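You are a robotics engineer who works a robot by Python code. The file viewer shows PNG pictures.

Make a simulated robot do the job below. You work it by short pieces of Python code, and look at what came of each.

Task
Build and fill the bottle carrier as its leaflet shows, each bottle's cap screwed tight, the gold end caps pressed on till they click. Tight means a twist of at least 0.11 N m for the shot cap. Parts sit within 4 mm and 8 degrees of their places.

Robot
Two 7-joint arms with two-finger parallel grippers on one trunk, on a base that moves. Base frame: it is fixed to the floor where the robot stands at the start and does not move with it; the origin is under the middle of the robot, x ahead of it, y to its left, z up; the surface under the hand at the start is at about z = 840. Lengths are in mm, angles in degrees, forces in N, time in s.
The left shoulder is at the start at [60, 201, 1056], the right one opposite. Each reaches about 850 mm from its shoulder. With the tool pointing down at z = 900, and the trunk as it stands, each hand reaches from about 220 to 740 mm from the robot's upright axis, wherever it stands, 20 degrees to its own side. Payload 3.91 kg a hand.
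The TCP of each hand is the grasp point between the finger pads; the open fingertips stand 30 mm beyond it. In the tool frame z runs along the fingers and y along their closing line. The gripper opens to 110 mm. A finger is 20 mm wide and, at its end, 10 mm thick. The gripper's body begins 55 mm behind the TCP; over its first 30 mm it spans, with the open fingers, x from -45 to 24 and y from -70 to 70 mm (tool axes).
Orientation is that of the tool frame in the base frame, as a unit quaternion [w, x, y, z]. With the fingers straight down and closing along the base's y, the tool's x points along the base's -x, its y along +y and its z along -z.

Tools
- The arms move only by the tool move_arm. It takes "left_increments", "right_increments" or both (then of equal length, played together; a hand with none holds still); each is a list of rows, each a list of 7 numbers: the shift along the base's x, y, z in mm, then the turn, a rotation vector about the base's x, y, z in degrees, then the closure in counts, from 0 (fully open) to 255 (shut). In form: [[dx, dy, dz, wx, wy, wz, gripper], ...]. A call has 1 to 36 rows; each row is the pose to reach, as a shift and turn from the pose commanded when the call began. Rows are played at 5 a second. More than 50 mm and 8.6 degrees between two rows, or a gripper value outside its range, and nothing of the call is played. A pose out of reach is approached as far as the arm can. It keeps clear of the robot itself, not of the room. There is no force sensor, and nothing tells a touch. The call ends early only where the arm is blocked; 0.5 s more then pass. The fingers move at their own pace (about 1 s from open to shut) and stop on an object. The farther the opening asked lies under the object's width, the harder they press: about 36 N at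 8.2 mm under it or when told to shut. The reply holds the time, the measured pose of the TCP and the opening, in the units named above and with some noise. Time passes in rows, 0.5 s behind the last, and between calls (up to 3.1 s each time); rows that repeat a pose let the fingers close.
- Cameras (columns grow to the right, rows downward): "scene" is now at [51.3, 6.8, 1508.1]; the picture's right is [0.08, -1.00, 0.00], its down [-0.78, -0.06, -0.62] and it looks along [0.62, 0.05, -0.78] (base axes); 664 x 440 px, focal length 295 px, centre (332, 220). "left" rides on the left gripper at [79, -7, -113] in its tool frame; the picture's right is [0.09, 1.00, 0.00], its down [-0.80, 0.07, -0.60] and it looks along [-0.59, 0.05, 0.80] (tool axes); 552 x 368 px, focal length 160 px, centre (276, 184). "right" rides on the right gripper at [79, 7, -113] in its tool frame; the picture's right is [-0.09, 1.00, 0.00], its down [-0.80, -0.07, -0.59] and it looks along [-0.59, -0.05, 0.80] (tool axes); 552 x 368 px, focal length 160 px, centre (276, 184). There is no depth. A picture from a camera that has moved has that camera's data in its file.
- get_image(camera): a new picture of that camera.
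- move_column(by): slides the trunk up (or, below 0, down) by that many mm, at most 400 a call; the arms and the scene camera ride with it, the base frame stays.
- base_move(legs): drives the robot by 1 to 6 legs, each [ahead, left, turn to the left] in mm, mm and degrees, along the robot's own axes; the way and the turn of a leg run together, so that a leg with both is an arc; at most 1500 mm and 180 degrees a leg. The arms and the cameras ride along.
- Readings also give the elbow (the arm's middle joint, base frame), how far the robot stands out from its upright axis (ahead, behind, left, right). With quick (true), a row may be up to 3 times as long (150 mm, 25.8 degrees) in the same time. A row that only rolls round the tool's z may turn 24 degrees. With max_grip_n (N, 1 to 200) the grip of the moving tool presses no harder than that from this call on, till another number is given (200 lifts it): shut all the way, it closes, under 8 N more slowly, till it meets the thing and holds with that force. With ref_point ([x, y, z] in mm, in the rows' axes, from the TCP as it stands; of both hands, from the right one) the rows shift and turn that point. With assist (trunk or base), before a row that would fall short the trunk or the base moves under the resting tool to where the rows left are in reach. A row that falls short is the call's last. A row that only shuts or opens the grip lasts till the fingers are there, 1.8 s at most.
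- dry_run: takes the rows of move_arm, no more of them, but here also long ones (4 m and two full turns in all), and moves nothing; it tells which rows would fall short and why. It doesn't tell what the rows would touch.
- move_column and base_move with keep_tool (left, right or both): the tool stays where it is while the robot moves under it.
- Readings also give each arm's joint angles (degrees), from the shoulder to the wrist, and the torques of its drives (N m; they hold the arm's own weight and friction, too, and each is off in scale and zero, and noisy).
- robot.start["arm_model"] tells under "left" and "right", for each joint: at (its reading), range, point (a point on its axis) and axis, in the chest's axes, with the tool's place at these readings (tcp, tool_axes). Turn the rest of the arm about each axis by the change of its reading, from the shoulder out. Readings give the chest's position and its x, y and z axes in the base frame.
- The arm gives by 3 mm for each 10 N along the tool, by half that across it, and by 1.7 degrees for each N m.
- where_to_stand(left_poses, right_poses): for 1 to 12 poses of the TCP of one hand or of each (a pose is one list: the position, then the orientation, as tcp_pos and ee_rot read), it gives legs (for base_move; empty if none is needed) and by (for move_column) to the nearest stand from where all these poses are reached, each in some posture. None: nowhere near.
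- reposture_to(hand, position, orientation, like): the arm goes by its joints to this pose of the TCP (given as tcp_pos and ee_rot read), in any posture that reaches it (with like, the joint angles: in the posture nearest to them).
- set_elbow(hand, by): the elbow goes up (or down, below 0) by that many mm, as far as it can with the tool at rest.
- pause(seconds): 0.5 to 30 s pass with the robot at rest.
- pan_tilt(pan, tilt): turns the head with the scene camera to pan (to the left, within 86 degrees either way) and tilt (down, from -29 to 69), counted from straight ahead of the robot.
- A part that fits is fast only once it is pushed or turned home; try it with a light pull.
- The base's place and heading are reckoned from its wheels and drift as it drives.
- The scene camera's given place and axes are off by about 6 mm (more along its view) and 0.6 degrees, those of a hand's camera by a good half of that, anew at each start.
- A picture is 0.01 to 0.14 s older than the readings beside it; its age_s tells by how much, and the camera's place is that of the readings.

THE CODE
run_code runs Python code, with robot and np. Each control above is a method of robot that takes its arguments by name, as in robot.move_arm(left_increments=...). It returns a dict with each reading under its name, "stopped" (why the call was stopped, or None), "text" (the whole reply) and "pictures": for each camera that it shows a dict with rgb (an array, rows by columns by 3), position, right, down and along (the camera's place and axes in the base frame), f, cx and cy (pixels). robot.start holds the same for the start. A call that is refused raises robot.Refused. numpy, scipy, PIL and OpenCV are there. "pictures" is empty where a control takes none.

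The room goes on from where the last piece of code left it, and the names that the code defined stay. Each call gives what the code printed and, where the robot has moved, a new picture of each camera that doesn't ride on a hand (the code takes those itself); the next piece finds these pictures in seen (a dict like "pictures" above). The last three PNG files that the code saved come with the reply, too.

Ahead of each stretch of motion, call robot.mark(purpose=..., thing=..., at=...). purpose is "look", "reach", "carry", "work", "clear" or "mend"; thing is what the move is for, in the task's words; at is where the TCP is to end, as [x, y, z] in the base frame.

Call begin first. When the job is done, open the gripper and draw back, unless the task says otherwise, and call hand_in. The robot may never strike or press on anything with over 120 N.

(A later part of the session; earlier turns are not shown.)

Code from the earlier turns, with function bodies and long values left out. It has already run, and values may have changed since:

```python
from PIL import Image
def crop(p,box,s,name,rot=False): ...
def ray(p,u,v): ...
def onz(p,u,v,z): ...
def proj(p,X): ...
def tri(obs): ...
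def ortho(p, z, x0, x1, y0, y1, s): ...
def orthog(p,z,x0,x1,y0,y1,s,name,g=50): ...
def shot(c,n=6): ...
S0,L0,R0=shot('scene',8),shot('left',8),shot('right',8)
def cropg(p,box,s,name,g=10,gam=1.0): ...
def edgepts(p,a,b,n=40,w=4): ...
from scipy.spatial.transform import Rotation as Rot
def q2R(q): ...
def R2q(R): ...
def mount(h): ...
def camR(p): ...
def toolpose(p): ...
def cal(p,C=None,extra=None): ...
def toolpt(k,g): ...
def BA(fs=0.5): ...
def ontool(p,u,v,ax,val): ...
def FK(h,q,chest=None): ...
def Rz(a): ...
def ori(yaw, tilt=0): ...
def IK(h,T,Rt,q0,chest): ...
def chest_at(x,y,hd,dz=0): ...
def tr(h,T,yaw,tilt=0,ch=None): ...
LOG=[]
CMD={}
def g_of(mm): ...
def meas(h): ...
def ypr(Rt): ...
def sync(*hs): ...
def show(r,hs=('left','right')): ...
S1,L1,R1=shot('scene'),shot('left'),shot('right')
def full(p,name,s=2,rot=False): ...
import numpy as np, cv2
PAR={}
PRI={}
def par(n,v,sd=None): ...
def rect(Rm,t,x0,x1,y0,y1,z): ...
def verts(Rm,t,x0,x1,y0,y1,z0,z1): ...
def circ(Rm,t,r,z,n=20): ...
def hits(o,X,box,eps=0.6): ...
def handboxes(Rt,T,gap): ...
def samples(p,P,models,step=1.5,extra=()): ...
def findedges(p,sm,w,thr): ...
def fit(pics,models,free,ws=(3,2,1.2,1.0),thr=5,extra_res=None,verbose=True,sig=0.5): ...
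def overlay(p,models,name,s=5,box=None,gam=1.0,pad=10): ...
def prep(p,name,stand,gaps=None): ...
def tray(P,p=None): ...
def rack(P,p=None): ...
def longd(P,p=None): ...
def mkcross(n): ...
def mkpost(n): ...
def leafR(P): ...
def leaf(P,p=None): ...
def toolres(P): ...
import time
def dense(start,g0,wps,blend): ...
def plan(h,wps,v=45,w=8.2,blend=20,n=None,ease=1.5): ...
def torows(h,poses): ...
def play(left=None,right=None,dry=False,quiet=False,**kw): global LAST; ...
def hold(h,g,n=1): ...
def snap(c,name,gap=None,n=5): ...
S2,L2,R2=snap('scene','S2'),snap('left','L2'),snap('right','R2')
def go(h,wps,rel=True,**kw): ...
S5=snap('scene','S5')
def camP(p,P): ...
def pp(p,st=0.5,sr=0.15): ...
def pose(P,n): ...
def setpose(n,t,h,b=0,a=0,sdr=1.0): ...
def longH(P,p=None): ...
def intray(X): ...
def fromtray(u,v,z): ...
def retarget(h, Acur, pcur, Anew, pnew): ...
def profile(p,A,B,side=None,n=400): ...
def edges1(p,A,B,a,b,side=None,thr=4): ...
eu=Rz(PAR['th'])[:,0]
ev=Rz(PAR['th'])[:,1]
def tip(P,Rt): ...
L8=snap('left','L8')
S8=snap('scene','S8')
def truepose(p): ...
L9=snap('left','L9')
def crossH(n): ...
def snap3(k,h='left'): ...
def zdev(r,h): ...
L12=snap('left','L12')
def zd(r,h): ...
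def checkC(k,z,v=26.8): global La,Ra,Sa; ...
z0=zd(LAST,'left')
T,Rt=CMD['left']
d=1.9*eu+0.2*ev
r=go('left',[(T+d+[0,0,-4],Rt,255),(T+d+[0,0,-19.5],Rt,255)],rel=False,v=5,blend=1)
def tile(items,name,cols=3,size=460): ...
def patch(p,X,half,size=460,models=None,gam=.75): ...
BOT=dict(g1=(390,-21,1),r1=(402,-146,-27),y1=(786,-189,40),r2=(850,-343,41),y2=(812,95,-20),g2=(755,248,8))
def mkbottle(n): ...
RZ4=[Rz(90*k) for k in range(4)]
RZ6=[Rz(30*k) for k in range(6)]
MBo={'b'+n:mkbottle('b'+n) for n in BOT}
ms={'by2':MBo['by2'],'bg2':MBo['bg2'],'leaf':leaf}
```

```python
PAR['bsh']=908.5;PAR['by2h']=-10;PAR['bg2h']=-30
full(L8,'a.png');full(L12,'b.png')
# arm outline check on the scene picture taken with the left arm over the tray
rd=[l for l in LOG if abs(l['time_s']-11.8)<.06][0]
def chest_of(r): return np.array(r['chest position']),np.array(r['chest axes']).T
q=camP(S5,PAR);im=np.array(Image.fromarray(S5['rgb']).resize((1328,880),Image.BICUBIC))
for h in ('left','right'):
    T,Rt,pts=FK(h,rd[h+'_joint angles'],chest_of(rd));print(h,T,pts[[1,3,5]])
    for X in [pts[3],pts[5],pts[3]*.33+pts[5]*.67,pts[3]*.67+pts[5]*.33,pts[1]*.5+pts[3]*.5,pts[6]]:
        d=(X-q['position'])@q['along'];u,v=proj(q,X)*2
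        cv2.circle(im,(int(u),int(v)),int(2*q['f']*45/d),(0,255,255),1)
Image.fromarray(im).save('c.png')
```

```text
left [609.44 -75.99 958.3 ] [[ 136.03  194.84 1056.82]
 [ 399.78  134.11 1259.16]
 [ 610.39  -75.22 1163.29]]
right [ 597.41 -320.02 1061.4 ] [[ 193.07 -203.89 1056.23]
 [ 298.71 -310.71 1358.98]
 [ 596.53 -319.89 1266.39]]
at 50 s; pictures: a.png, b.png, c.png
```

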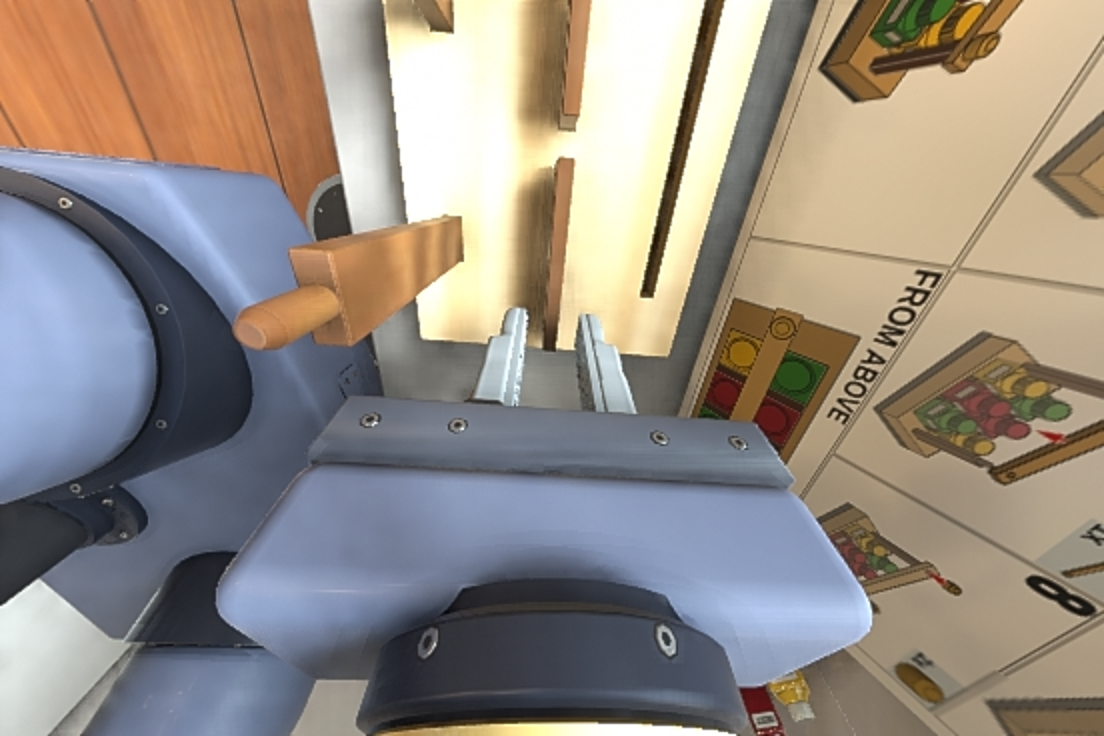

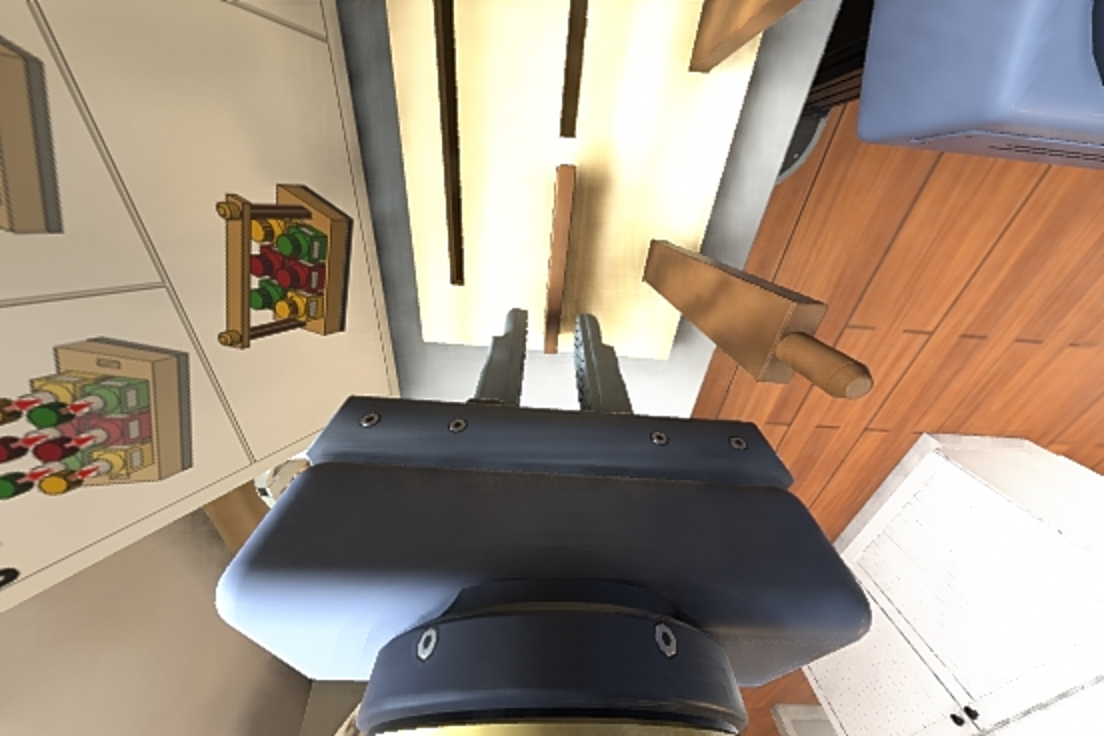

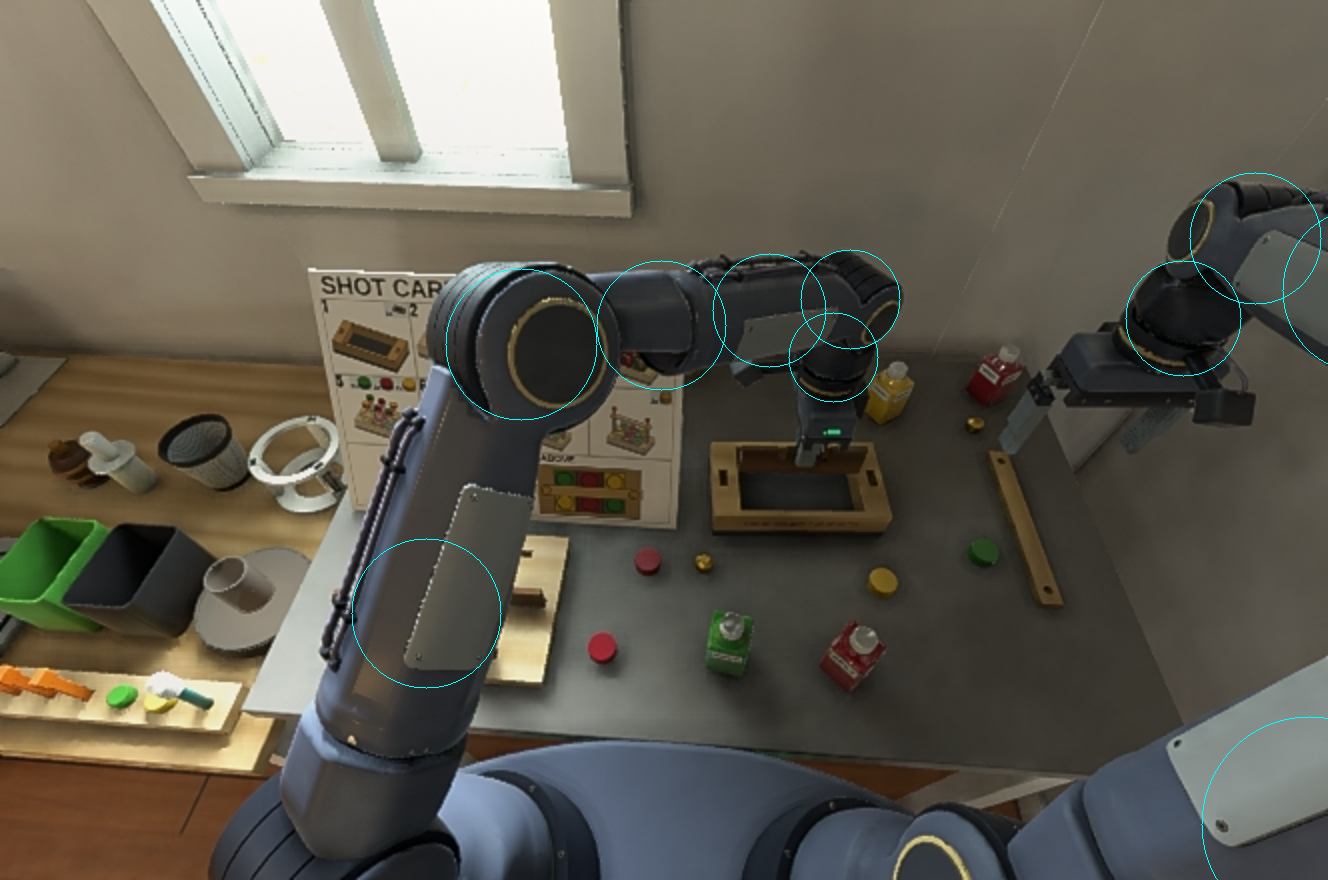

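```python
q8,q12,q9=camP(L8,PAR),camP(L12,PAR),camP(L9,PAR)
X,e=tri([(q8,138,90),(q12,431,68)]);print('trunk corner',X,e,'robot frame',Rz(8.1).T@(X-[108.9,-14.7,0]))
for uv in [(155,118),(172,150),(188,175)]:
    print([ (Rz(8.1).T@(onz(q8,*uv,z)-[108.9,-14.7,0])).round(0) for z in (860,800,740)])
qs=camP(S2,PAR)
print('table front',onz(qs,124,357,840.5),onz(qs,590,388,840.5),onz(qs,330,371.5,840.5))
print('table back',onz(qs,360,173,840.5),onz(qs,505,178,840.5))
print('sill',tri([(camP(S0,PAR),285,78),(qs,316,94)]),tri([(camP(S0,PAR),284.5,90.5),(qs,315.5,108)]))
```

```text
trunk corner [203.73 230.57 816.03] [[-0.9, -0.3], [-0.8, -0.2]] robot frame [128.45 229.47 816.03]
[array([172., 204., 860.]), array([132., 194., 800.]), array([ 91., 184., 740.])]
[array([183., 167., 860.]), array([146., 147., 800.]), array([110., 126., 740.])]
[array([197., 134., 860.]), array([165., 103., 800.]), array([132.,  72., 740.])]
table front [224.08 453.42 840.5 ] [ 365.3  -474.62  840.5 ] [287.1   29.64 840.5 ]
table back [875.86  58.99 840.5 ] [ 950.25 -396.83  840.5 ]
sill (array([ 880.89,  194.55, 1089.08]), [[-0.6, -0.4], [0.6, 0.5]]) (array([ 864.11,  194.86, 1060.  ]), [[0.1, 0.0], [-0.1, -0.0]])
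at 50 s; pictures: none, as the robot has not moved
```

```python
src3=r'''
def boxdist(X,box):
    A,t,lo,hi=box;Y=(X-t)@A;d=np.maximum(np.maximum(np.array(lo)-Y,Y-np.array(hi)),0);return np.linalg.norm(d,axis=1)
def grid(lo,hi,st=12):
    ax=[np.linspace(a,b,max(2,int(np.ceil((b-a)/st))+1)) for a,b in zip(lo,hi)];return np.stack(np.meshgrid(*ax),-1).reshape(-1,3)
GB=np.vstack([grid((-45,-56,-85),(24,56,-55)),grid((-45,-54,-112),(28,54,-85))])
def bodypts(h,T,Rt,gap,pts=None):
    sy=-1 if h=='left' else 1;g=gap/2;o={}
    o['body']=(GB@Rt.T+T,0)
    o['fing']=(np.vstack([grid((-10,min(s*g,s*(g+10)),5),(10,max(s*g,s*(g+10)),30)) for s in (-1,1)]+[grid((-11,min(s*g,s*(g+16)),-60),(11,max(s*g,s*(g+16)),5)) for s in (-1,1)])@Rt.T+T,0)
    o['cam']=(np.array([[86,8*sy,-123]])@Rt.T+T,30);o['cambar']=(np.array([[55,4*sy,-135],[70,6*sy,-130]])@Rt.T+T,14)
    o['wrist']=(np.array([[0,0,z] for z in (-140,-160,-180,-205)])@Rt.T+T,47)
    if pts is not None:
        k=np.linspace(0,1,14)[:,None];o['fore']=(pts[3]+k*(pts[5]-pts[3]),46);o['upper']=(pts[1]+k*(pts[3]-pts[1]),58)
    return o
def obstacles():
    A,t=leafR(PAR);B=Rz(PAR['fh']);O={'leaf':(A,t,(0,-210,0),(4,210,301))}
    O['prop']=(B,t,(100,-70,0),(186,70,60));O['prop2']=(B,t,(100,-70,0),(170,70,255))
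    O['sill']=(B,np.array([864,195,0.]),(0,-5,1055),(60,500,1092));O['wall']=(B,np.array([888,59,0.]),(0,-900,0),(100,900,2000))
    O['table']=(np.eye(3),np.zeros(3),(300,-500,800),(950,500,840.5))
    O.update(OBS);return O
def clear(h,poses,r=None,dz=0,ignore=(),other=None,lim=35,q0=None):
    r=r or LAST;c,A=chest_of(r);c=c+[0,0,dz];q=np.array(r[h+'_joint angles']) if q0 is None else q0;best={};O=obstacles();emax=0;qs=[]
    for i,(T,Rt,g) in enumerate(poses):
        q,e=IK(h,np.array(T),Rt,q,(c,A));emax=max(emax,e);pts=FK(h,q,(c,A))[2];qs.append(q)
        bp=bodypts(h,np.array(T),Rt,110*(1-g/255),pts)
        for n,(X,rad) in bp.items():
            for m,b in O.items():
                if m in ignore: continue
                d=boxdist(X,b).min()-rad
                if d<best.get((n,m),(1e9,))[0]: best[(n,m)]=(round(d),i)
    qs=np.array(qs)
    print(h,len(poses),'rows; ik err %.1f'%emax,'min elbow',qs[:,3].min().round(0),'J7',qs[:,6].min().round(0),qs[:,6].max().round(0),'end',q.round(0),{f'{a}-{b}':v for (a,b),v in best.items() if v[0]<lim})
    return q
'''
exec(src3)
def botbox(n): return (Rz(PAR[n+'h']),np.array([PAR[n+'x'],PAR[n+'y'],0]),(-20.5,-20.5,840),(20.5,20.5,PAR.get(n+'z',929)-12))
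OBS={'p1':(Rz(8.2),np.array([330.3,228.3,0]),(-5,-12,840),(5,12,1005)),'p2':(Rz(8.2),np.array([315.7,326.6,0]),(-5,-12,840),(5,12,1005))}
for n in MBo: OBS[n]=botbox(n)
sv=dict(CMD);CMD['left']=(CMD['left'][0]+[0,0,90],CMD['left'][1])
g44=g_of(44)
wl=[([700,-5,1072],ori(50),g44),([738,70,1072],ori(75),g44),([752,215,1065],ori(90),g44),([755.5,251,1030],ori(90),g44),([755.5,251,975],ori(90),g44)]
pl=plan('left',wl,v=40,ease=2.5)
q=clear('left',pl+[(np.array([755.5,251,947]),ori(90),g44)],dz=90,lim=50)
Rr2=ori(12,20);print(tip([855.4,-346.4,919],Rr2))
pr=plan('right',[(tip([855.4,-346.4,919],Rr2)+[-25,0,70],Rr2,g44),(tip([855.4,-346.4,919],Rr2)+[0,0,30],Rr2,g44)],n=len(pl))
q=clear('right',pr,dz=90,lim=50)
Ry2=ori(50,20);q=clear('right',[(tip([810,96,919],Ry2),Ry2,g44)],dz=90,lim=60,q0=q)
for yw,tl in ((70,35),(75,35),(80,40)):
    Rg=ori(yw,tl);clear('right',[(tip([778,172,848],Rg),Rg,g44)],dz=90,lim=60,q0=q,ignore=('by2','bg2'))
CMD.update(sv)
```

```text
left 18 rows; ik err 0.0 min elbow 29.0 J7 45.0 88.0 end [ -8.  75. -19.  33.  -2.  73.  85.] {'body-leaf': (23, 9), 'body-prop2': (21, 13), 'body-sill': (37, 14), 'body-wall': (41, 14), 'fing-leaf': (16, 8), 'fing-prop': (34, 17), 'fing-prop2': (35, 12), 'fing-bg2': (0, 17), 'wrist-leaf': (48, 17), 'wrist-prop2': (33, 17), 'fore-leaf': (30, 17), 'fore-prop2': (29, 17)}
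[ 845.36 -348.53  947.19]
right 17 rows; ik err 0.0 min elbow 42.0 J7 -25.0 -14.0 end [ 20.  60.  -3.  42.  -9.  53. -25.] {'fing-br2': (29, 16)}
right 1 rows; ik err 0.0 min elbow 38.0 J7 -24.0 -24.0 end [-13.  77.   1.  38. -14.  53. -24.] {'body-wall': (25, 0), 'fing-wall': (44, 0), 'fing-by2': (0, 0), 'wrist-leaf': (45, 0), 'fore-leaf': (48, 0)}
right 1 rows; ik err 0.0 min elbow 44.0 J7 -50.0 -50.0 end [ -6.  85.  18.  44. -14.  35. -50.] {'body-wall': (49, 0), 'fing-table': (2, 0), 'cam-table': (54, 0), 'wrist-leaf': (33, 0), 'fore-leaf': (25, 0)}
right 1 rows; ik err 0.0 min elbow 39.0 J7 -57.0 -57.0 end [ -5.  87.  19.  39. -12.  40. -57.] {'body-wall': (46, 0), 'fing-table': (2, 0), 'cam-table': (54, 0), 'wrist-leaf': (44, 0), 'fore-leaf': (33, 0)}
right 1 rows; ik err 0.0 min elbow 38.0 J7 -68.0 -68.0 end [ -2.  89.  25.  38. -10.  42. -68.] {'body-wall': (46, 0), 'body-table': (57, 0), 'fing-wall': (59, 0), 'fing-table': (1, 0), 'cam-table': (39, 0), 'fore-leaf': (55, 0)}
at 50 s; pictures: none, as the robot has not moved
```

```python
T,Rt=CMD['left'];robot.mark(purpose='clear',thing='cross divider',at=list(T+[0,0,90]))
r=play(left=hold('left',g_of(24)),quiet=True)
r=robot.move_column(by=90,keep_tool='right');LAST=r
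CMD['left']=(CMD['left'][0]+[0,0,90],CMD['left'][1])
print(r['text']);show(r)
```

```text
time_s: 52.9
left_tcp_pos: [634.6, -44.9, 993.5]
left_ee_rot: [0.001, -0.101, 0.995, 0.002]
left_finger_gap: 24.1
left_joint angles: [-36.9, 65.5, -5.4, 63.4, -13.2, 63.2, 44.6]
left_joint torques: [-4.17, -13.33, 1.04, -7.33, 0.06, -0.05, 0.04]
left_elbow: [397.4, 106.0, 1337.4]
right_tcp_pos: [600.3, -320.3, 1060.6]
right_ee_rot: [0.001, -0.104, 0.995, 0.0]
right_finger_gap: 110.1
right_joint angles: [9.0, 21.8, -11.0, 95.5, -17.7, 57.4, -14.0]
right_joint torques: [-3.63, -17.18, 0.95, -6.77, -0.02, 0.22, 0.06]
right_elbow: [333.0, -309.4, 1433.7]
trunk travel left (down, up): [-590.0, 0.0]
robot x, y, heading: [108.9, -14.7, 8.1]
stands out: [572.0, 287.0, 297.0, 446.0]
chest position: [108.2, -12.8, 1145.1]
chest axes: [[0.9899, 0.1415, -0.0022], [-0.1415, 0.9899, 0.0013], [0.0023, -0.0009, 1.0]]
head pan, tilt: [4.6, 51.3]
t 52.9 stopped None
left read [634.6 -44.9 993.5] cam [632.74 -45.16 992.95] ypr [11.41 -0.16  0.27] gap 24.1 q [-37.  66.  -5.  63. -13.  63.  45.] elbow [ 397.  106. 1337.]
   dev [ 0.25  0.62 -0.33] read-dev [2.11 0.88 0.21] rot [-0.03 -0.29 -0.38] tq [ -4.17 -13.33   1.04  -7.33   0.06  -0.05   0.04]
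right read [ 600.3 -320.3 1060.6] cam [ 600.52 -320.11 1060.4 ] ypr [11.84 -0.14  0.01] gap 110.1 q [  9.  22. -11.  96. -18.  57. -14.] elbow [ 333. -309. 1434.]
   dev [ 0.52 -0.11  0.4 ] read-dev [ 0.3 -0.3  0.6] rot [ 0.03 -0.14 -0.16] tq [ -3.63 -17.18   0.95  -6.77  -0.02   0.22   0.06]
base [108.9, -14.7, 8.1] chest [108.2, -12.8, 1145.1]
at 53 s; pictures: scene
```

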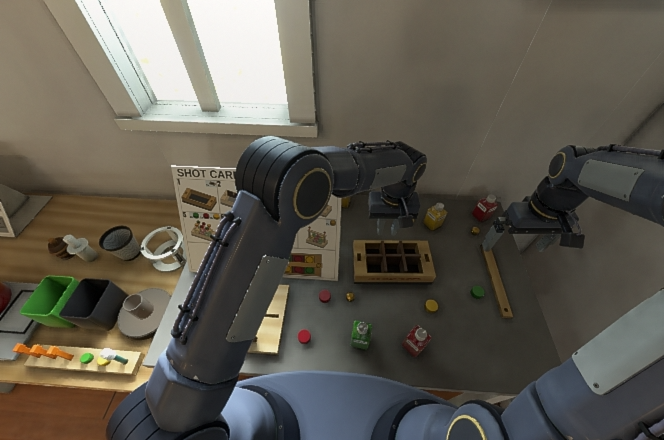

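```python
wl=[([708,-8,1072],ori(50),g44),([748,65,1072],ori(75),g44),([755,215,1062],ori(90),g44),([755,251,1030],ori(90),g44),([755,251,990],ori(90),g44)]
pl=plan('left',wl,v=40,ease=2.5);q=clear('left',pl,lim=40)
Tr2=tip([855.4,-346.4,919],Rr2)
pr=plan('right',[(Tr2+[-25,0,70],Rr2,g44),(Tr2+[0,0,30],Rr2,g44)],n=len(pl))
d=play(pl,pr,dry=True)
if 'every row is in reach' in d['text']:
    robot.mark(purpose='reach',thing='green bottle',at=[755,251,948])
    r=play(pl,pr)
```

```text
left 16 rows; ik err 0.0 min elbow 24.0 J7 46.0 89.0 end [ -9.  71. -18.  34.  -3.  77.  86.] {'body-leaf': (24, 9), 'body-prop2': (21, 15), 'body-sill': (38, 15), 'fing-leaf': (27, 8), 'fing-prop2': (39, 12), 'wrist-prop2': (39, 15)}
16 rows every row is in reach
t 57.1 stopped None
left read [756.7 252.3 991.9] cam [755.8  252.83 990.98] ypr [89.65 -0.2   0.04] gap 43.8 q [-10.  71. -19.  34.  -3.  77.  85.] elbow [ 449.  229. 1268.]
   dev [0.8  1.83 0.98] read-dev [1.7 1.3 1.9] rot [ 0.2   0.04 -0.35] tq [ -5.42 -14.72   0.14  -8.42   0.06  -0.11   0.01]
right read [ 844.9 -347.5  979.2] cam [ 845.35 -347.13  977.26] ypr [ 12.04 -19.92   0.23] gap 44.3 q [ 20.  58.  -3.  44.  -8.  52. -25.] elbow [ 483. -316. 1274.]
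   dev [-0.01  1.4   0.07] read-dev [-0.46  1.03  2.01] rot [0.19 0.12 0.11] tq [ -6.29 -28.98   0.5   -7.9    0.02  -0.09   0.12]
base [108.9, -14.7, 8.1] chest [109.8, -12.3, 1145.2]
at 57 s; pictures: scene
```

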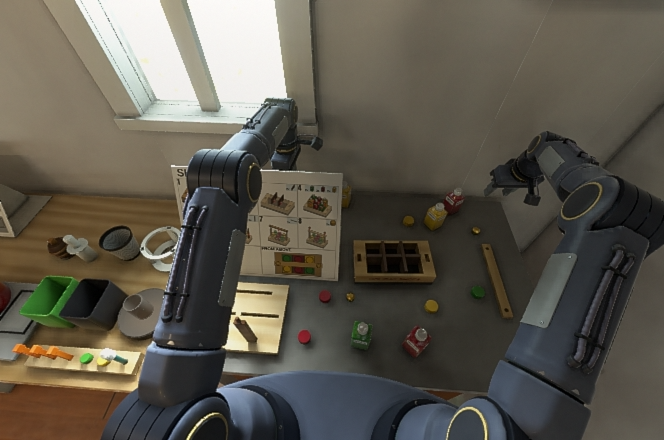

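```python
La,Sa,Ra=snap3(20)
full(Ra,'a.png');full(La,'b.png');cropg(Sa,(390,140,560,260),8,'c.png',gam=.7)
qs=camP(Sa,PAR);print(proj(qs,[855.4,-346.4,929]),proj(qs,Ra['T']),onz(qs,458,191,929))
```

```text
[491.93 197.38] [499.82 188.58] [ 861.27 -247.65  929.  ]
at 57 s; pictures: a.png, b.png, c.png
```

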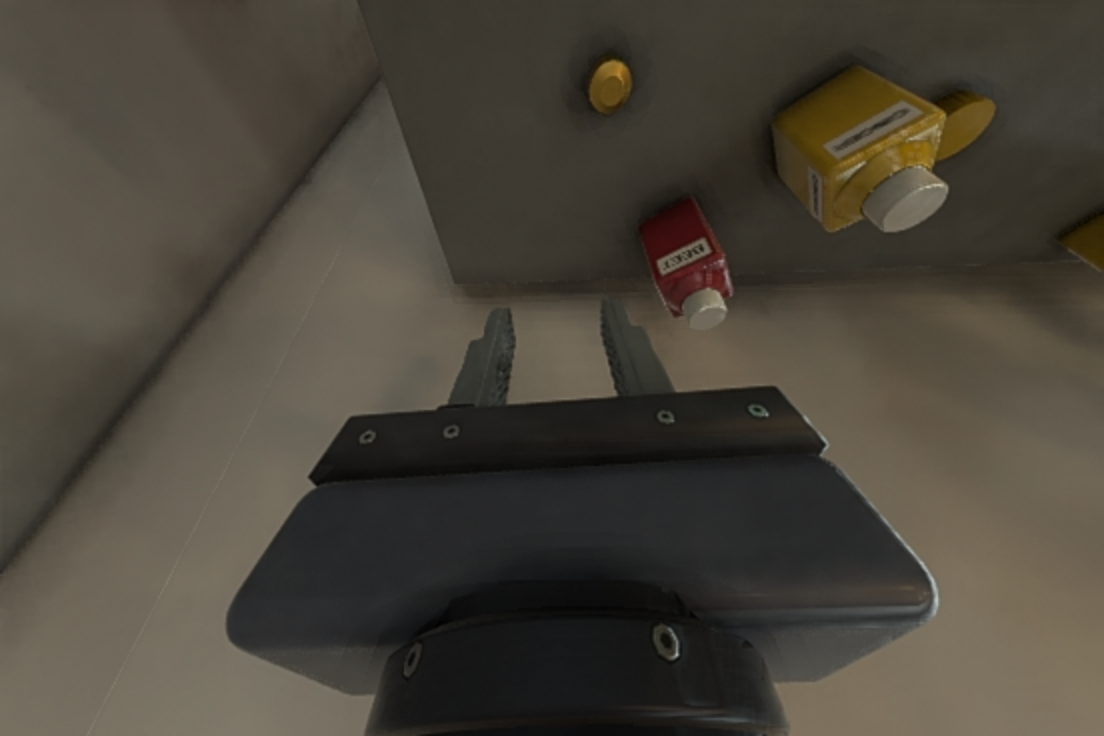

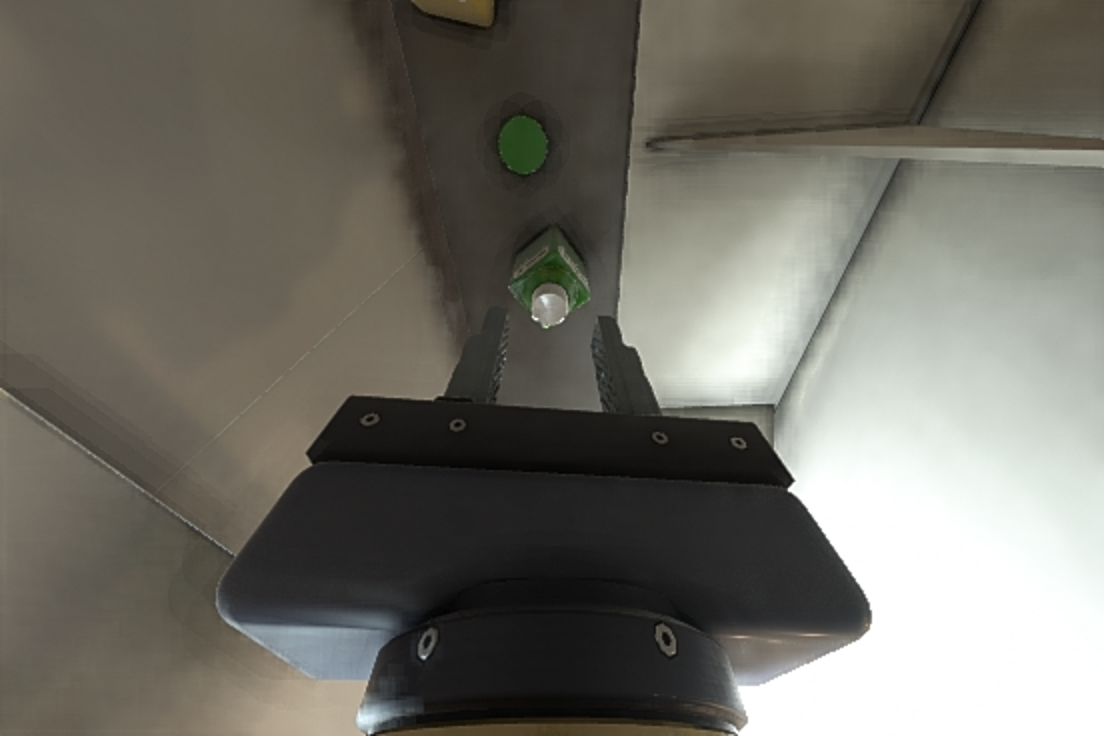

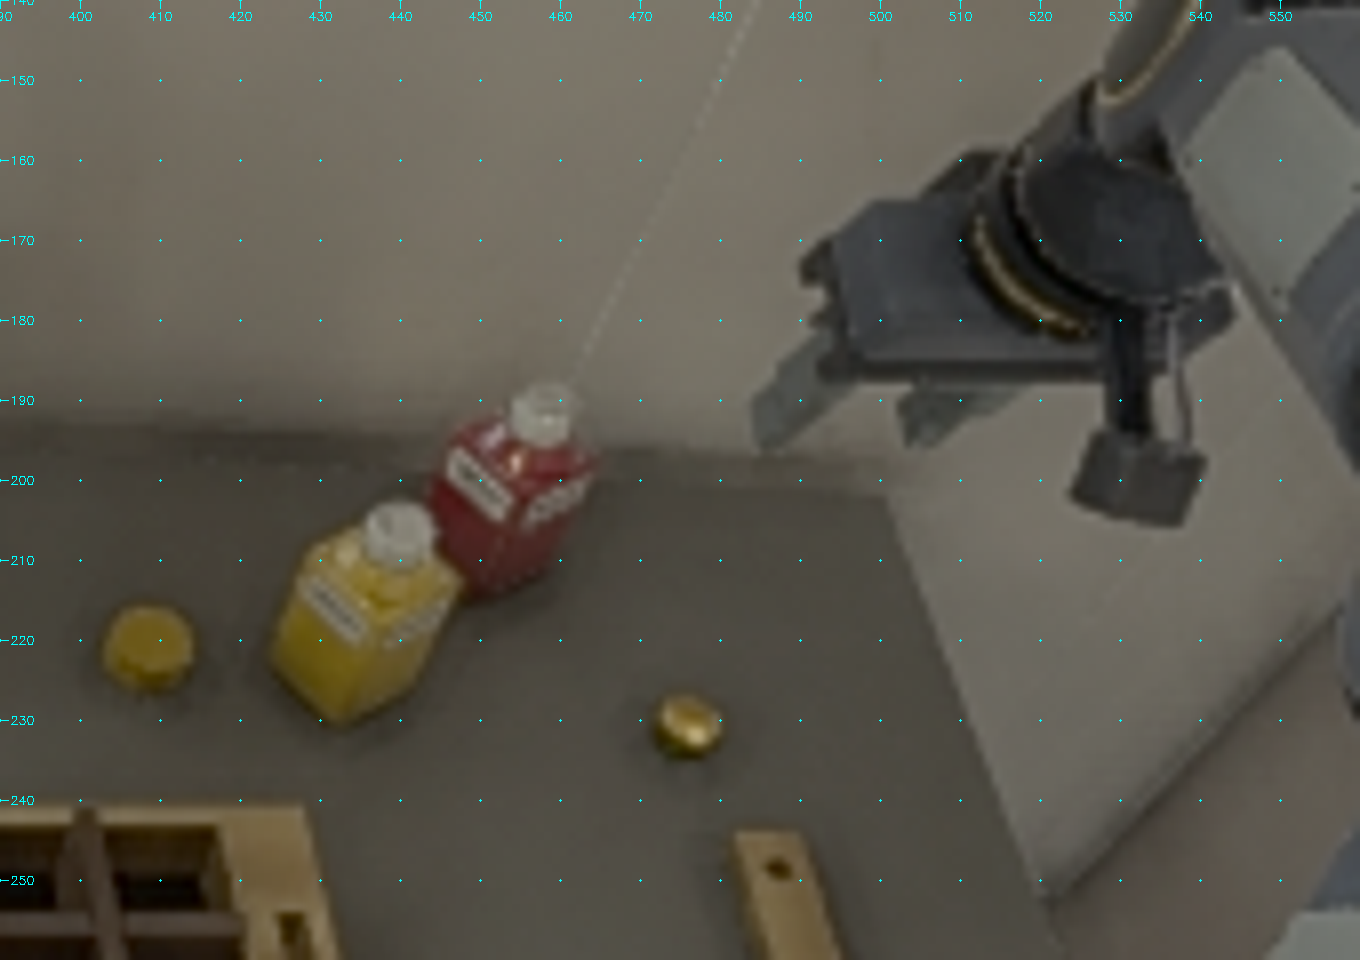

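```python
par('br2x',861.3);par('br2y',-247.7);par('br2h',48)
Ra['skip']=('by2','bg2');La['skip']=('by1','br2','by2')
fit([Sa,Ra],{k:MBo[k] for k in ('br2','by1')},['br2x','br2y','br2h','by1x','by1y','by1h','bsh']+pp(Ra),ws=(4,2.5,1.5,1),thr=4)
par('bg2h',-40)
fit([La],{'bg2':MBo['bg2']},['bg2x','bg2y','bg2h'],ws=(5,3,1.5,1),thr=3)
tile([patch(p,[PAR[n+'x'],PAR[n+'y'],890],h,size=690,models={n:MBo[n]},gam=.6) for p,n,h in ((Ra,'br2',43),(Ra,'by1',57),(La,'bg2',34),(Sa,'br2',20))],'a.png',cols=2,size=690)
ql=camP(La,PAR);print('green cap',onz(ql,261.5,72.5,854.5),'rib',onz(ql,324,73,843),'plate edge',onz(ql,315,60,843),'table back',onz(ql,210,85,840.5))
```

```text
br2x=862.66(0.35), br2y=-248.38(0.28), br2h=47.68(0.76), by1x=790.02(0.32), by1y=-194.34(0.23), by1h=44.03(0.34), bsh=908.87(0.16), R20_0=-1.01(0.36), R20_1=-0.59(0.33), R20_2=0.65(0.24), R20_3=0.15(0.10), R20_4=-0.05(0.08), R20_5=0.22(0.12)
[('S20', 'br2', 81, 0.48), ('S20', 'by1', 95, 0.23), ('R20', 'br2', 109, 0.25), ('R20', 'by1', 250, 0.2)]
bg2x=756.62(0.11), bg2y=255.31(0.13), bg2h=-42.33(0.52)
[('L20', 'bg2', 158, 0.36)]
green cap [780.92 178.8  854.5 ] rib [696.84 172.31 843.  ] plate edge [712.3  159.59 843.  ] table back [854.58 200.3  840.5 ]
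at 57 s; pictures: a.png
```

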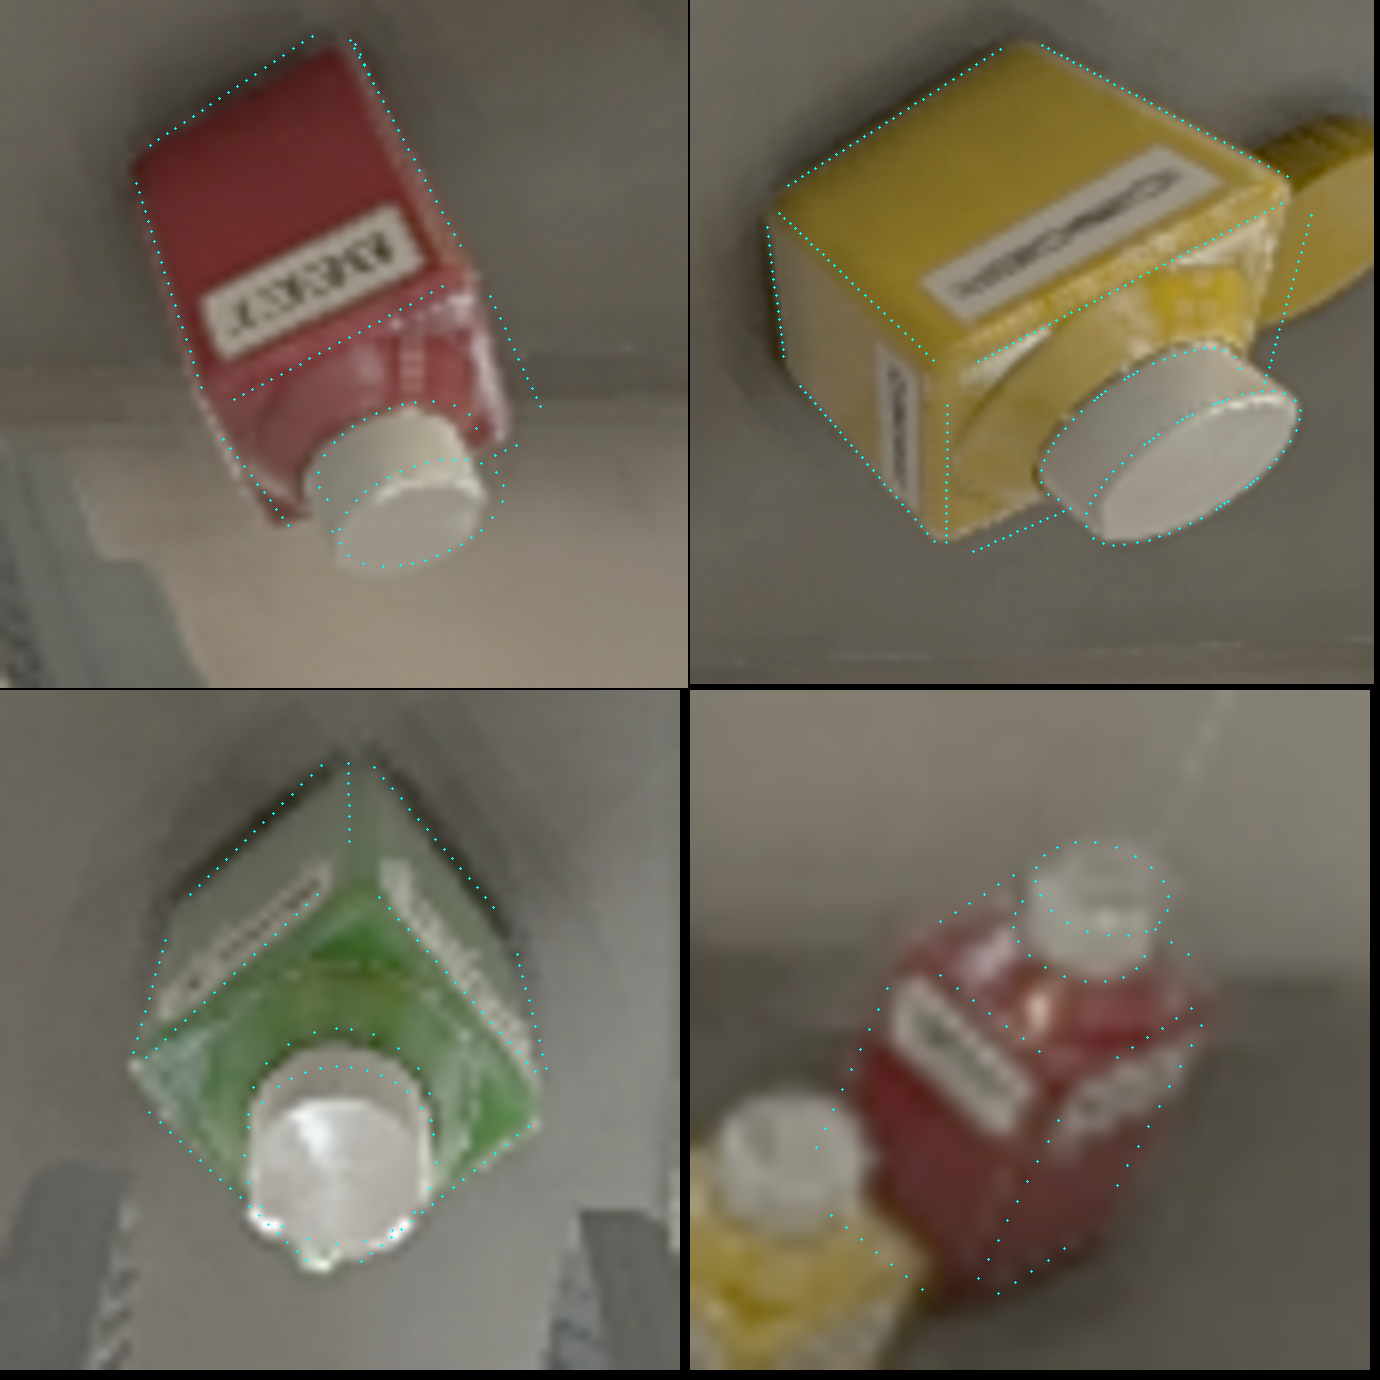

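```python
src4=r'''
SAMP=[False]
_samples=samples
def samples(p,P,models,step=1.5,extra=()):
    SAMP[0]=True
    try: return _samples(p,P,models,step,extra)
    finally: SAMP[0]=False
def silh(a,b,n1,n2,rc,o):
    """outline of a rounded edge with axis a-b between face normals n1,n2, seen from o"""
    m=(a+b)/2;w=o-m;x,y=w@n1,w@n2;L=np.hypot(x,y);ang=np.arctan2(y,x);dl=np.arccos(min(1,rc/L))
    c=[(ang+s*dl-np.pi/4+np.pi)%(2*np.pi)-np.pi for s in (1,-1)];k=min(c,key=abs)
    if SAMP[0] and abs(k)>np.pi/4+.02: return (a,a)
    n=np.cos(k+np.pi/4)*n1+np.sin(k+np.pi/4)*n2;return (a+rc*n,b+rc*n)
EZ=np.array([0,0,1.])
def cylsil(r,z0,z1,rr,o,n=24,top=True,bot=False):
    s=[];d=np.hypot(o[0],o[1]);a0=np.arctan2(o[1],o[0]);dl=np.arccos(min(1,r/d))
    for sg in (1,-1):
        e=np.array([np.cos(a0+sg*dl),np.sin(a0+sg*dl),0])*r
        s.append((e+z0*EZ,e+(z1-rr)*EZ) if (d>r*1.02 or not SAMP[0]) else (e,e))
    if top:
        for i in range(n):
            a=2*np.pi*i/n;e=np.array([np.cos(a),np.sin(a),0]);t=np.array([-e[1],e[0],0])*r*np.pi/n*.8;c=e*(r-rr)+(z1-rr)*EZ
            s.append(silh(c-t,c+t,e,EZ,rr,o))
    return s
def arcfront(r,z,o,n=24,m=0.15):
    s=[]
    for i in range(n):
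        a=2*np.pi*i/n;e=np.array([np.cos(a),np.sin(a),0]);t=np.array([-e[1],e[0],0])*r*np.pi/n*.8;c=e*r+z*EZ
        w=o-c;s.append((c-t,c+t) if (not SAMP[0] or w@e>m*np.linalg.norm(w)) else (c,c))
    return s
def mkbottle(n):
    def f(P,p=None):
        A=Rot.from_euler('ZYX',[P[n+'h'],P.get(n+'b',0),P.get(n+'a',0)],degrees=True).as_matrix()
        t=np.array([P[n+'x'],P[n+'y'],P.get(n+'z',P['bnz'])]);a=P['bw']/2;r=P['bnr'];rc=P['brc'];c=a-rc
        zb,zs,zn=P['z0']-P['bnz'],P['bsh']-P['bnz'],P['bn0']-P['bnz'];o=A.T@(np.array(p['position'])-t);s=[]
        for B in RZ4:
            ex,ey=B[:,0],B[:,1]
            s.append(silh(c*ex+c*ey+(zb+3)*EZ,c*ex+c*ey+(zs-3)*EZ,ex,ey,rc,o))
            s.append(silh(c*ex-(c-1)*ey+(zs-rc)*EZ,c*ex+(c-1)*ey+(zs-rc)*EZ,ex,EZ,rc,o))
            s.append(silh(c*ex-(c-1)*ey+(zb+rc)*EZ,c*ex+(c-1)*ey+(zb+rc)*EZ,ex,-EZ,rc,o))
            w=P['lbw']/2;z0,z1=P['lb0']-P['bnz'],P['lb1']-P['bnz'];q=[(a+P['lbo'])*ex+y*ey+z*EZ for y,z in ((-w,z0),(w,z0),(w,z1),(-w,z1))]
            v=o-q[0];ok=(not SAMP[0]) or v@ex>0.12*np.linalg.norm(v)
            s+=[(q[i],q[(i+1)%4]) if ok else (q[i],q[i]) for i in range(4)]
        s+=cylsil(r,zn,0,P['bnrr'],o)+arcfront(r,zn,o)
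        S_=np.array(s)@A.T+t
        bx=[(A,t,(-c-.5,-c-.5,zb+1),(c+.5,c+.5,zs-.5))]+[(A@B,t,(-r*.93,-r*.27,zs-1),(r*.93,r*.27,-1)) for B in RZ6]
        return S_,bx
    f.perpic=True
    return f
'''
exec(src4)
for k,v in dict(brc=2,lbw=31,lb0=890,lb1=903,lbo=0.2,bnrr=1.5,bnz=929.5,bsh=908.5).items(): par(k,v)
PRI['lbo']=(0.2,0.2);PRI['brc']=(2,1);PRI['bnrr']=(1.5,.5);PRI['z0']=(840.5,.3)
MBo={'b'+n:mkbottle('b'+n) for n in BOT}
for p in (S0,S1,S2,L0,L1,R0,R1,R2): p['skip']=('br2','bg2','by2','leaf')+(('by1',) if p['name'] in ('S0','S1','R0','R1','R2') else ())
Sa['skip']=('bg2','by2');La['skip']=('by1','br2','by2','bg1','br1');Ra['skip']=('by2','bg2')
ms={k:MBo[k] for k in ('bg1','br1','by1','br2','bg2')}
t0=time.time()
fit([L0,R1,S2,Sa,Ra,La],ms,[n+k for n in ms for k in 'xyh']+'bw bsh bnr bnz bn0 z0 brc lbw lb0 lb1 lbo bnrr'.split()+pp(Ra),ws=(2.5,1.5,1),thr=4);print(time.time()-t0)
tile([patch(p,[PAR[n+'x'],PAR[n+'y'],890],h,size=690,models={n:MBo[n]},gam=.6) for p,n,h in ((Ra,'br2',43),(Ra,'by1',57),(La,'bg2',34),(L0,'br1',38))],'a.png',cols=2,size=690)
```

```text
bg1x=389.49(0.07), bg1y=-23.14(0.10), bg1h=0.33(0.36), br1x=403.03(0.07), br1y=-150.70(0.10), br1h=-33.02(0.35), by1x=789.74(0.21), by1y=-194.01(0.16), by1h=43.60(0.24), br2x=863.60(0.28), br2y=-248.88(0.25), br2h=44.13(0.65), bg2x=756.80(0.10), bg2y=257.42(0.13), bg2h=-44.49(0.58), bw=41.44(0.14), bsh=905.96(0.19), bnr=11.60(0.06), bnz=929.77(0.31), bn0=916.94(0.19), z0=839.33(0.20), brc=3.18(0.30), lbw=30.35(0.18), lb0=890.63(0.19), lb1=901.82(0.22), lbo=0.26(0.10), bnrr=1.39(0.46), R20_0=-0.92(0.33), R20_1=-0.10(0.33), R20_2=0.13(0.31), R20_3=0.23(0.10), R20_4=0.02(0.08), R20_5=0.20(0.11)
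[('L0', 'bg1', 131, 0.2), ('L0', 'br1', 189, 0.26), ('L0', 'by1', 88, 0.2), ('R1', 'bg1', 81, 0.43), ('R1', 'br1', 118, 0.32), ('S2', 'bg1', 111, 0.27), ('S2', 'br1', 97, 0.18), ('S2', 'by1', 99, 0.14), ('S20', 'bg1', 100, 0.22), ('S20', 'br1', 93, 0.19), ('S20', 'by1', 88, 0.18), ('S20', 'br2', 79, 0.33), ('R20', 'by1', 291, 0.2), ('R20', 'br2', 144, 0.33), ('L20', 'bg2', 159, 0.27)]
258.60572361946106
at 57 s; pictures: a.png
```

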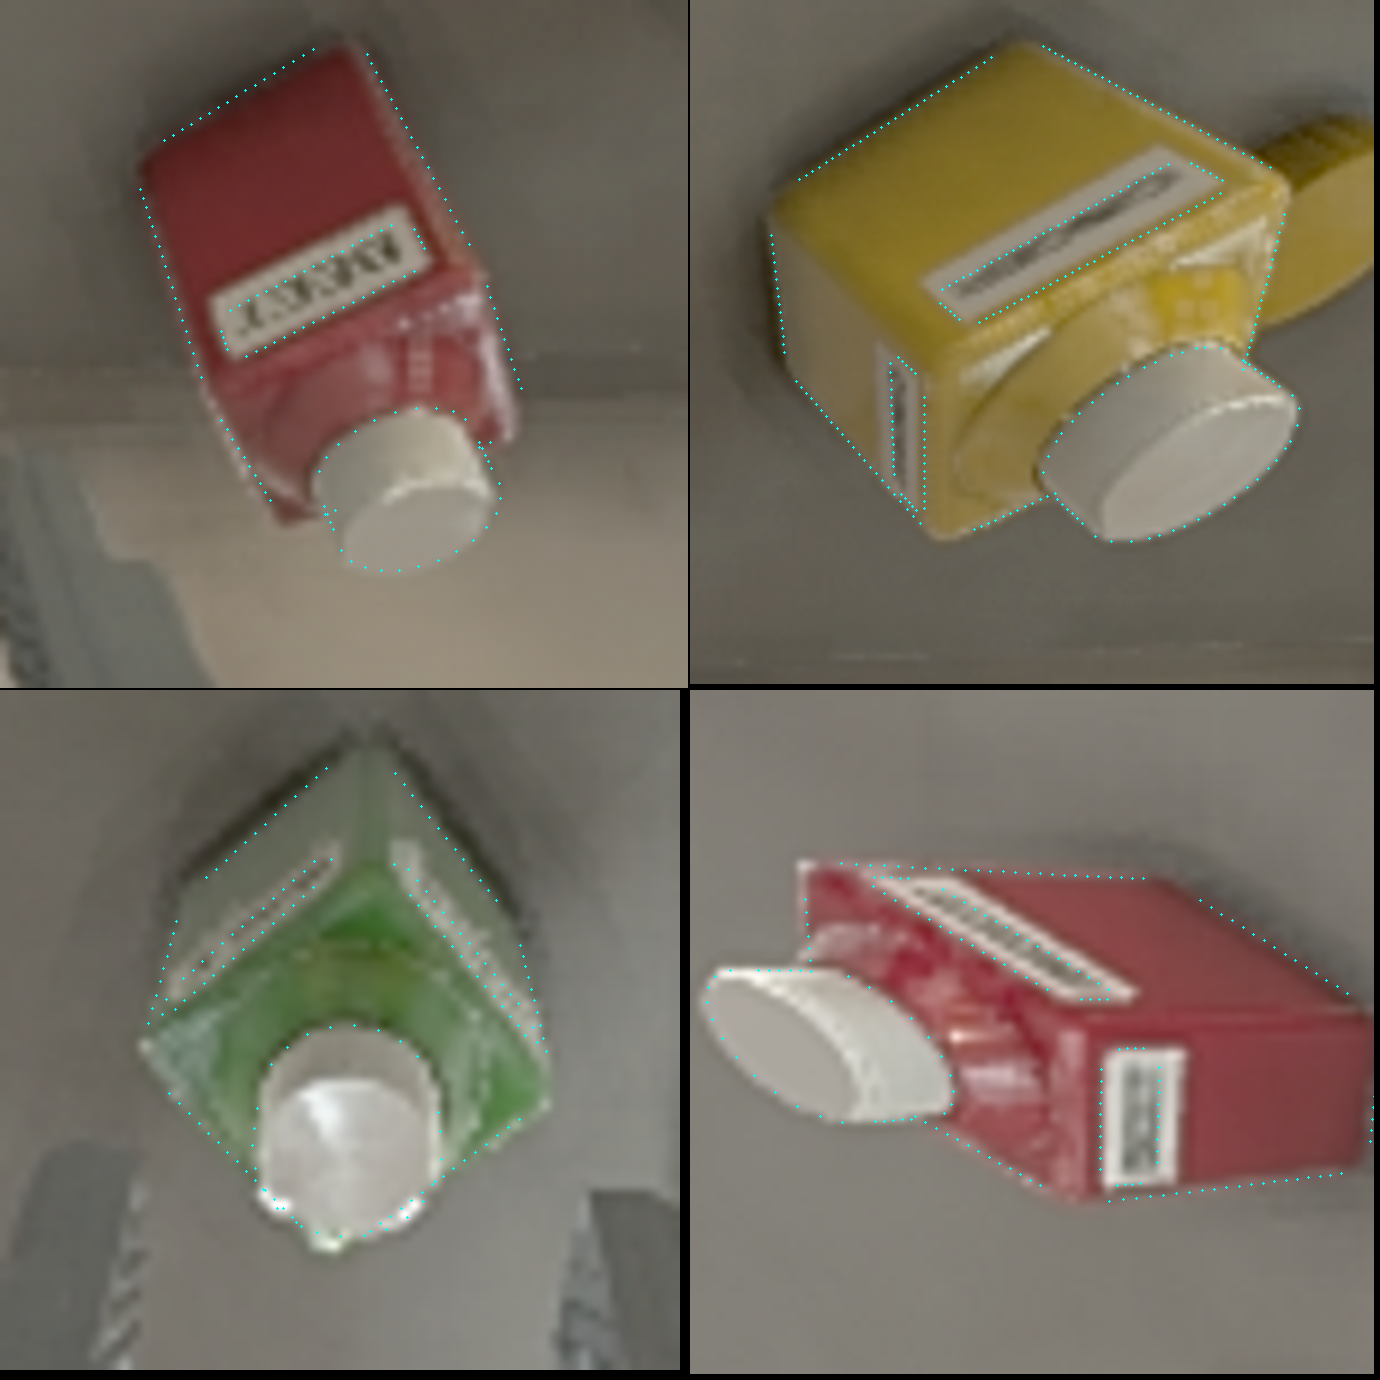

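```python
_mkb=mkbottle
def Rof(P,n): return Rot.from_euler('ZYX',[P.get(n+'h',0),P.get(n+'b',0),P.get(n+'a',0)],degrees=True).as_matrix()
def cached(g,n,dims,zdef):
    C={}
    def f(P,p=None):
        if SAMP[0]:
            for k in [k for k in C if k[0]==p['name']]: del C[k]
            return g(P,p)
        key=(p['name'],)+tuple(P[k] for k in dims)
        if key not in C:
            P0=dict(P)
            for k in 'xyzhba':
                if n+k in PAR: P0[n+k]=PAR[n+k]
            t=np.array([P0[n+'x'],P0[n+'y'],P0.get(n+'z',P0[zdef])]);C[key]=(np.array(g(P0,p)[0])-t)@Rof(P0,n)
        return C[key]@Rof(P,n).T+np.array([P[n+'x'],P[n+'y'],P.get(n+'z',P[zdef])]),None
    f.perpic=True;return f
BD='bw bsh bnr bnz bn0 z0 brc lbw lb0 lb1 lbo bnrr'.split()
def mkbottle(n): return cached(_mkb(n),n,BD,'bnz')
MBo={'b'+n:mkbottle('b'+n) for n in BOT}
PAR.update(lb0=885.5,lbw=31.5,brc=2.2,bw=41,z0=840.3,br2h=46)
ms={k:MBo[k] for k in ('br1','by1','br2','bg2')}
t0=time.time()
fit([L0,Sa,Ra,La],ms,[n+k for n in ms for k in 'xyh']+'bw bsh bnr bnz bn0 lbw lb0 lb1'.split()+pp(Ra),ws=(1.8,1),thr=4);print(time.time()-t0)
tile([patch(p,[PAR[n+'x'],PAR[n+'y'],890],h,size=690,models={n:MBo[n]},gam=.6) for p,n,h in ((Ra,'br2',43),(Ra,'by1',57),(La,'bg2',34),(L0,'br1',38))],'a.png',cols=2,size=690)
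```

```text
br1x=402.76(0.09), br1y=-150.53(0.16), br1h=-33.53(0.44), by1x=789.55(0.25), by1y=-194.25(0.21), by1h=43.74(0.25), br2x=864.17(0.28), br2y=-249.16(0.24), br2h=41.00(0.43), bg2x=756.66(0.10), bg2y=257.13(0.13), bg2h=-44.92(0.58), bw=40.88(0.09), bsh=906.24(0.18), bnr=11.50(0.07), bnz=930.22(0.19), bn0=917.18(0.20), lbw=30.46(0.19), lb0=886.20(0.17), lb1=900.96(0.17), R20_0=-1.09(0.34), R20_1=0.54(0.33), R20_2=0.10(0.32), R20_3=0.15(0.10), R20_4=0.13(0.07), R20_5=0.06(0.11)
[('L0', 'br1', 199, 0.17), ('L0', 'by1', 89, 0.33), ('S20', 'br1', 102, 0.3), ('S20', 'by1', 93, 0.25), ('S20', 'br2', 85, 0.25), ('R20', 'by1', 294, 0.14), ('R20', 'br2', 163, 0.17), ('L20', 'bg2', 168, 0.34)]
18.00764513015747
at 57 s; pictures: a.png
```

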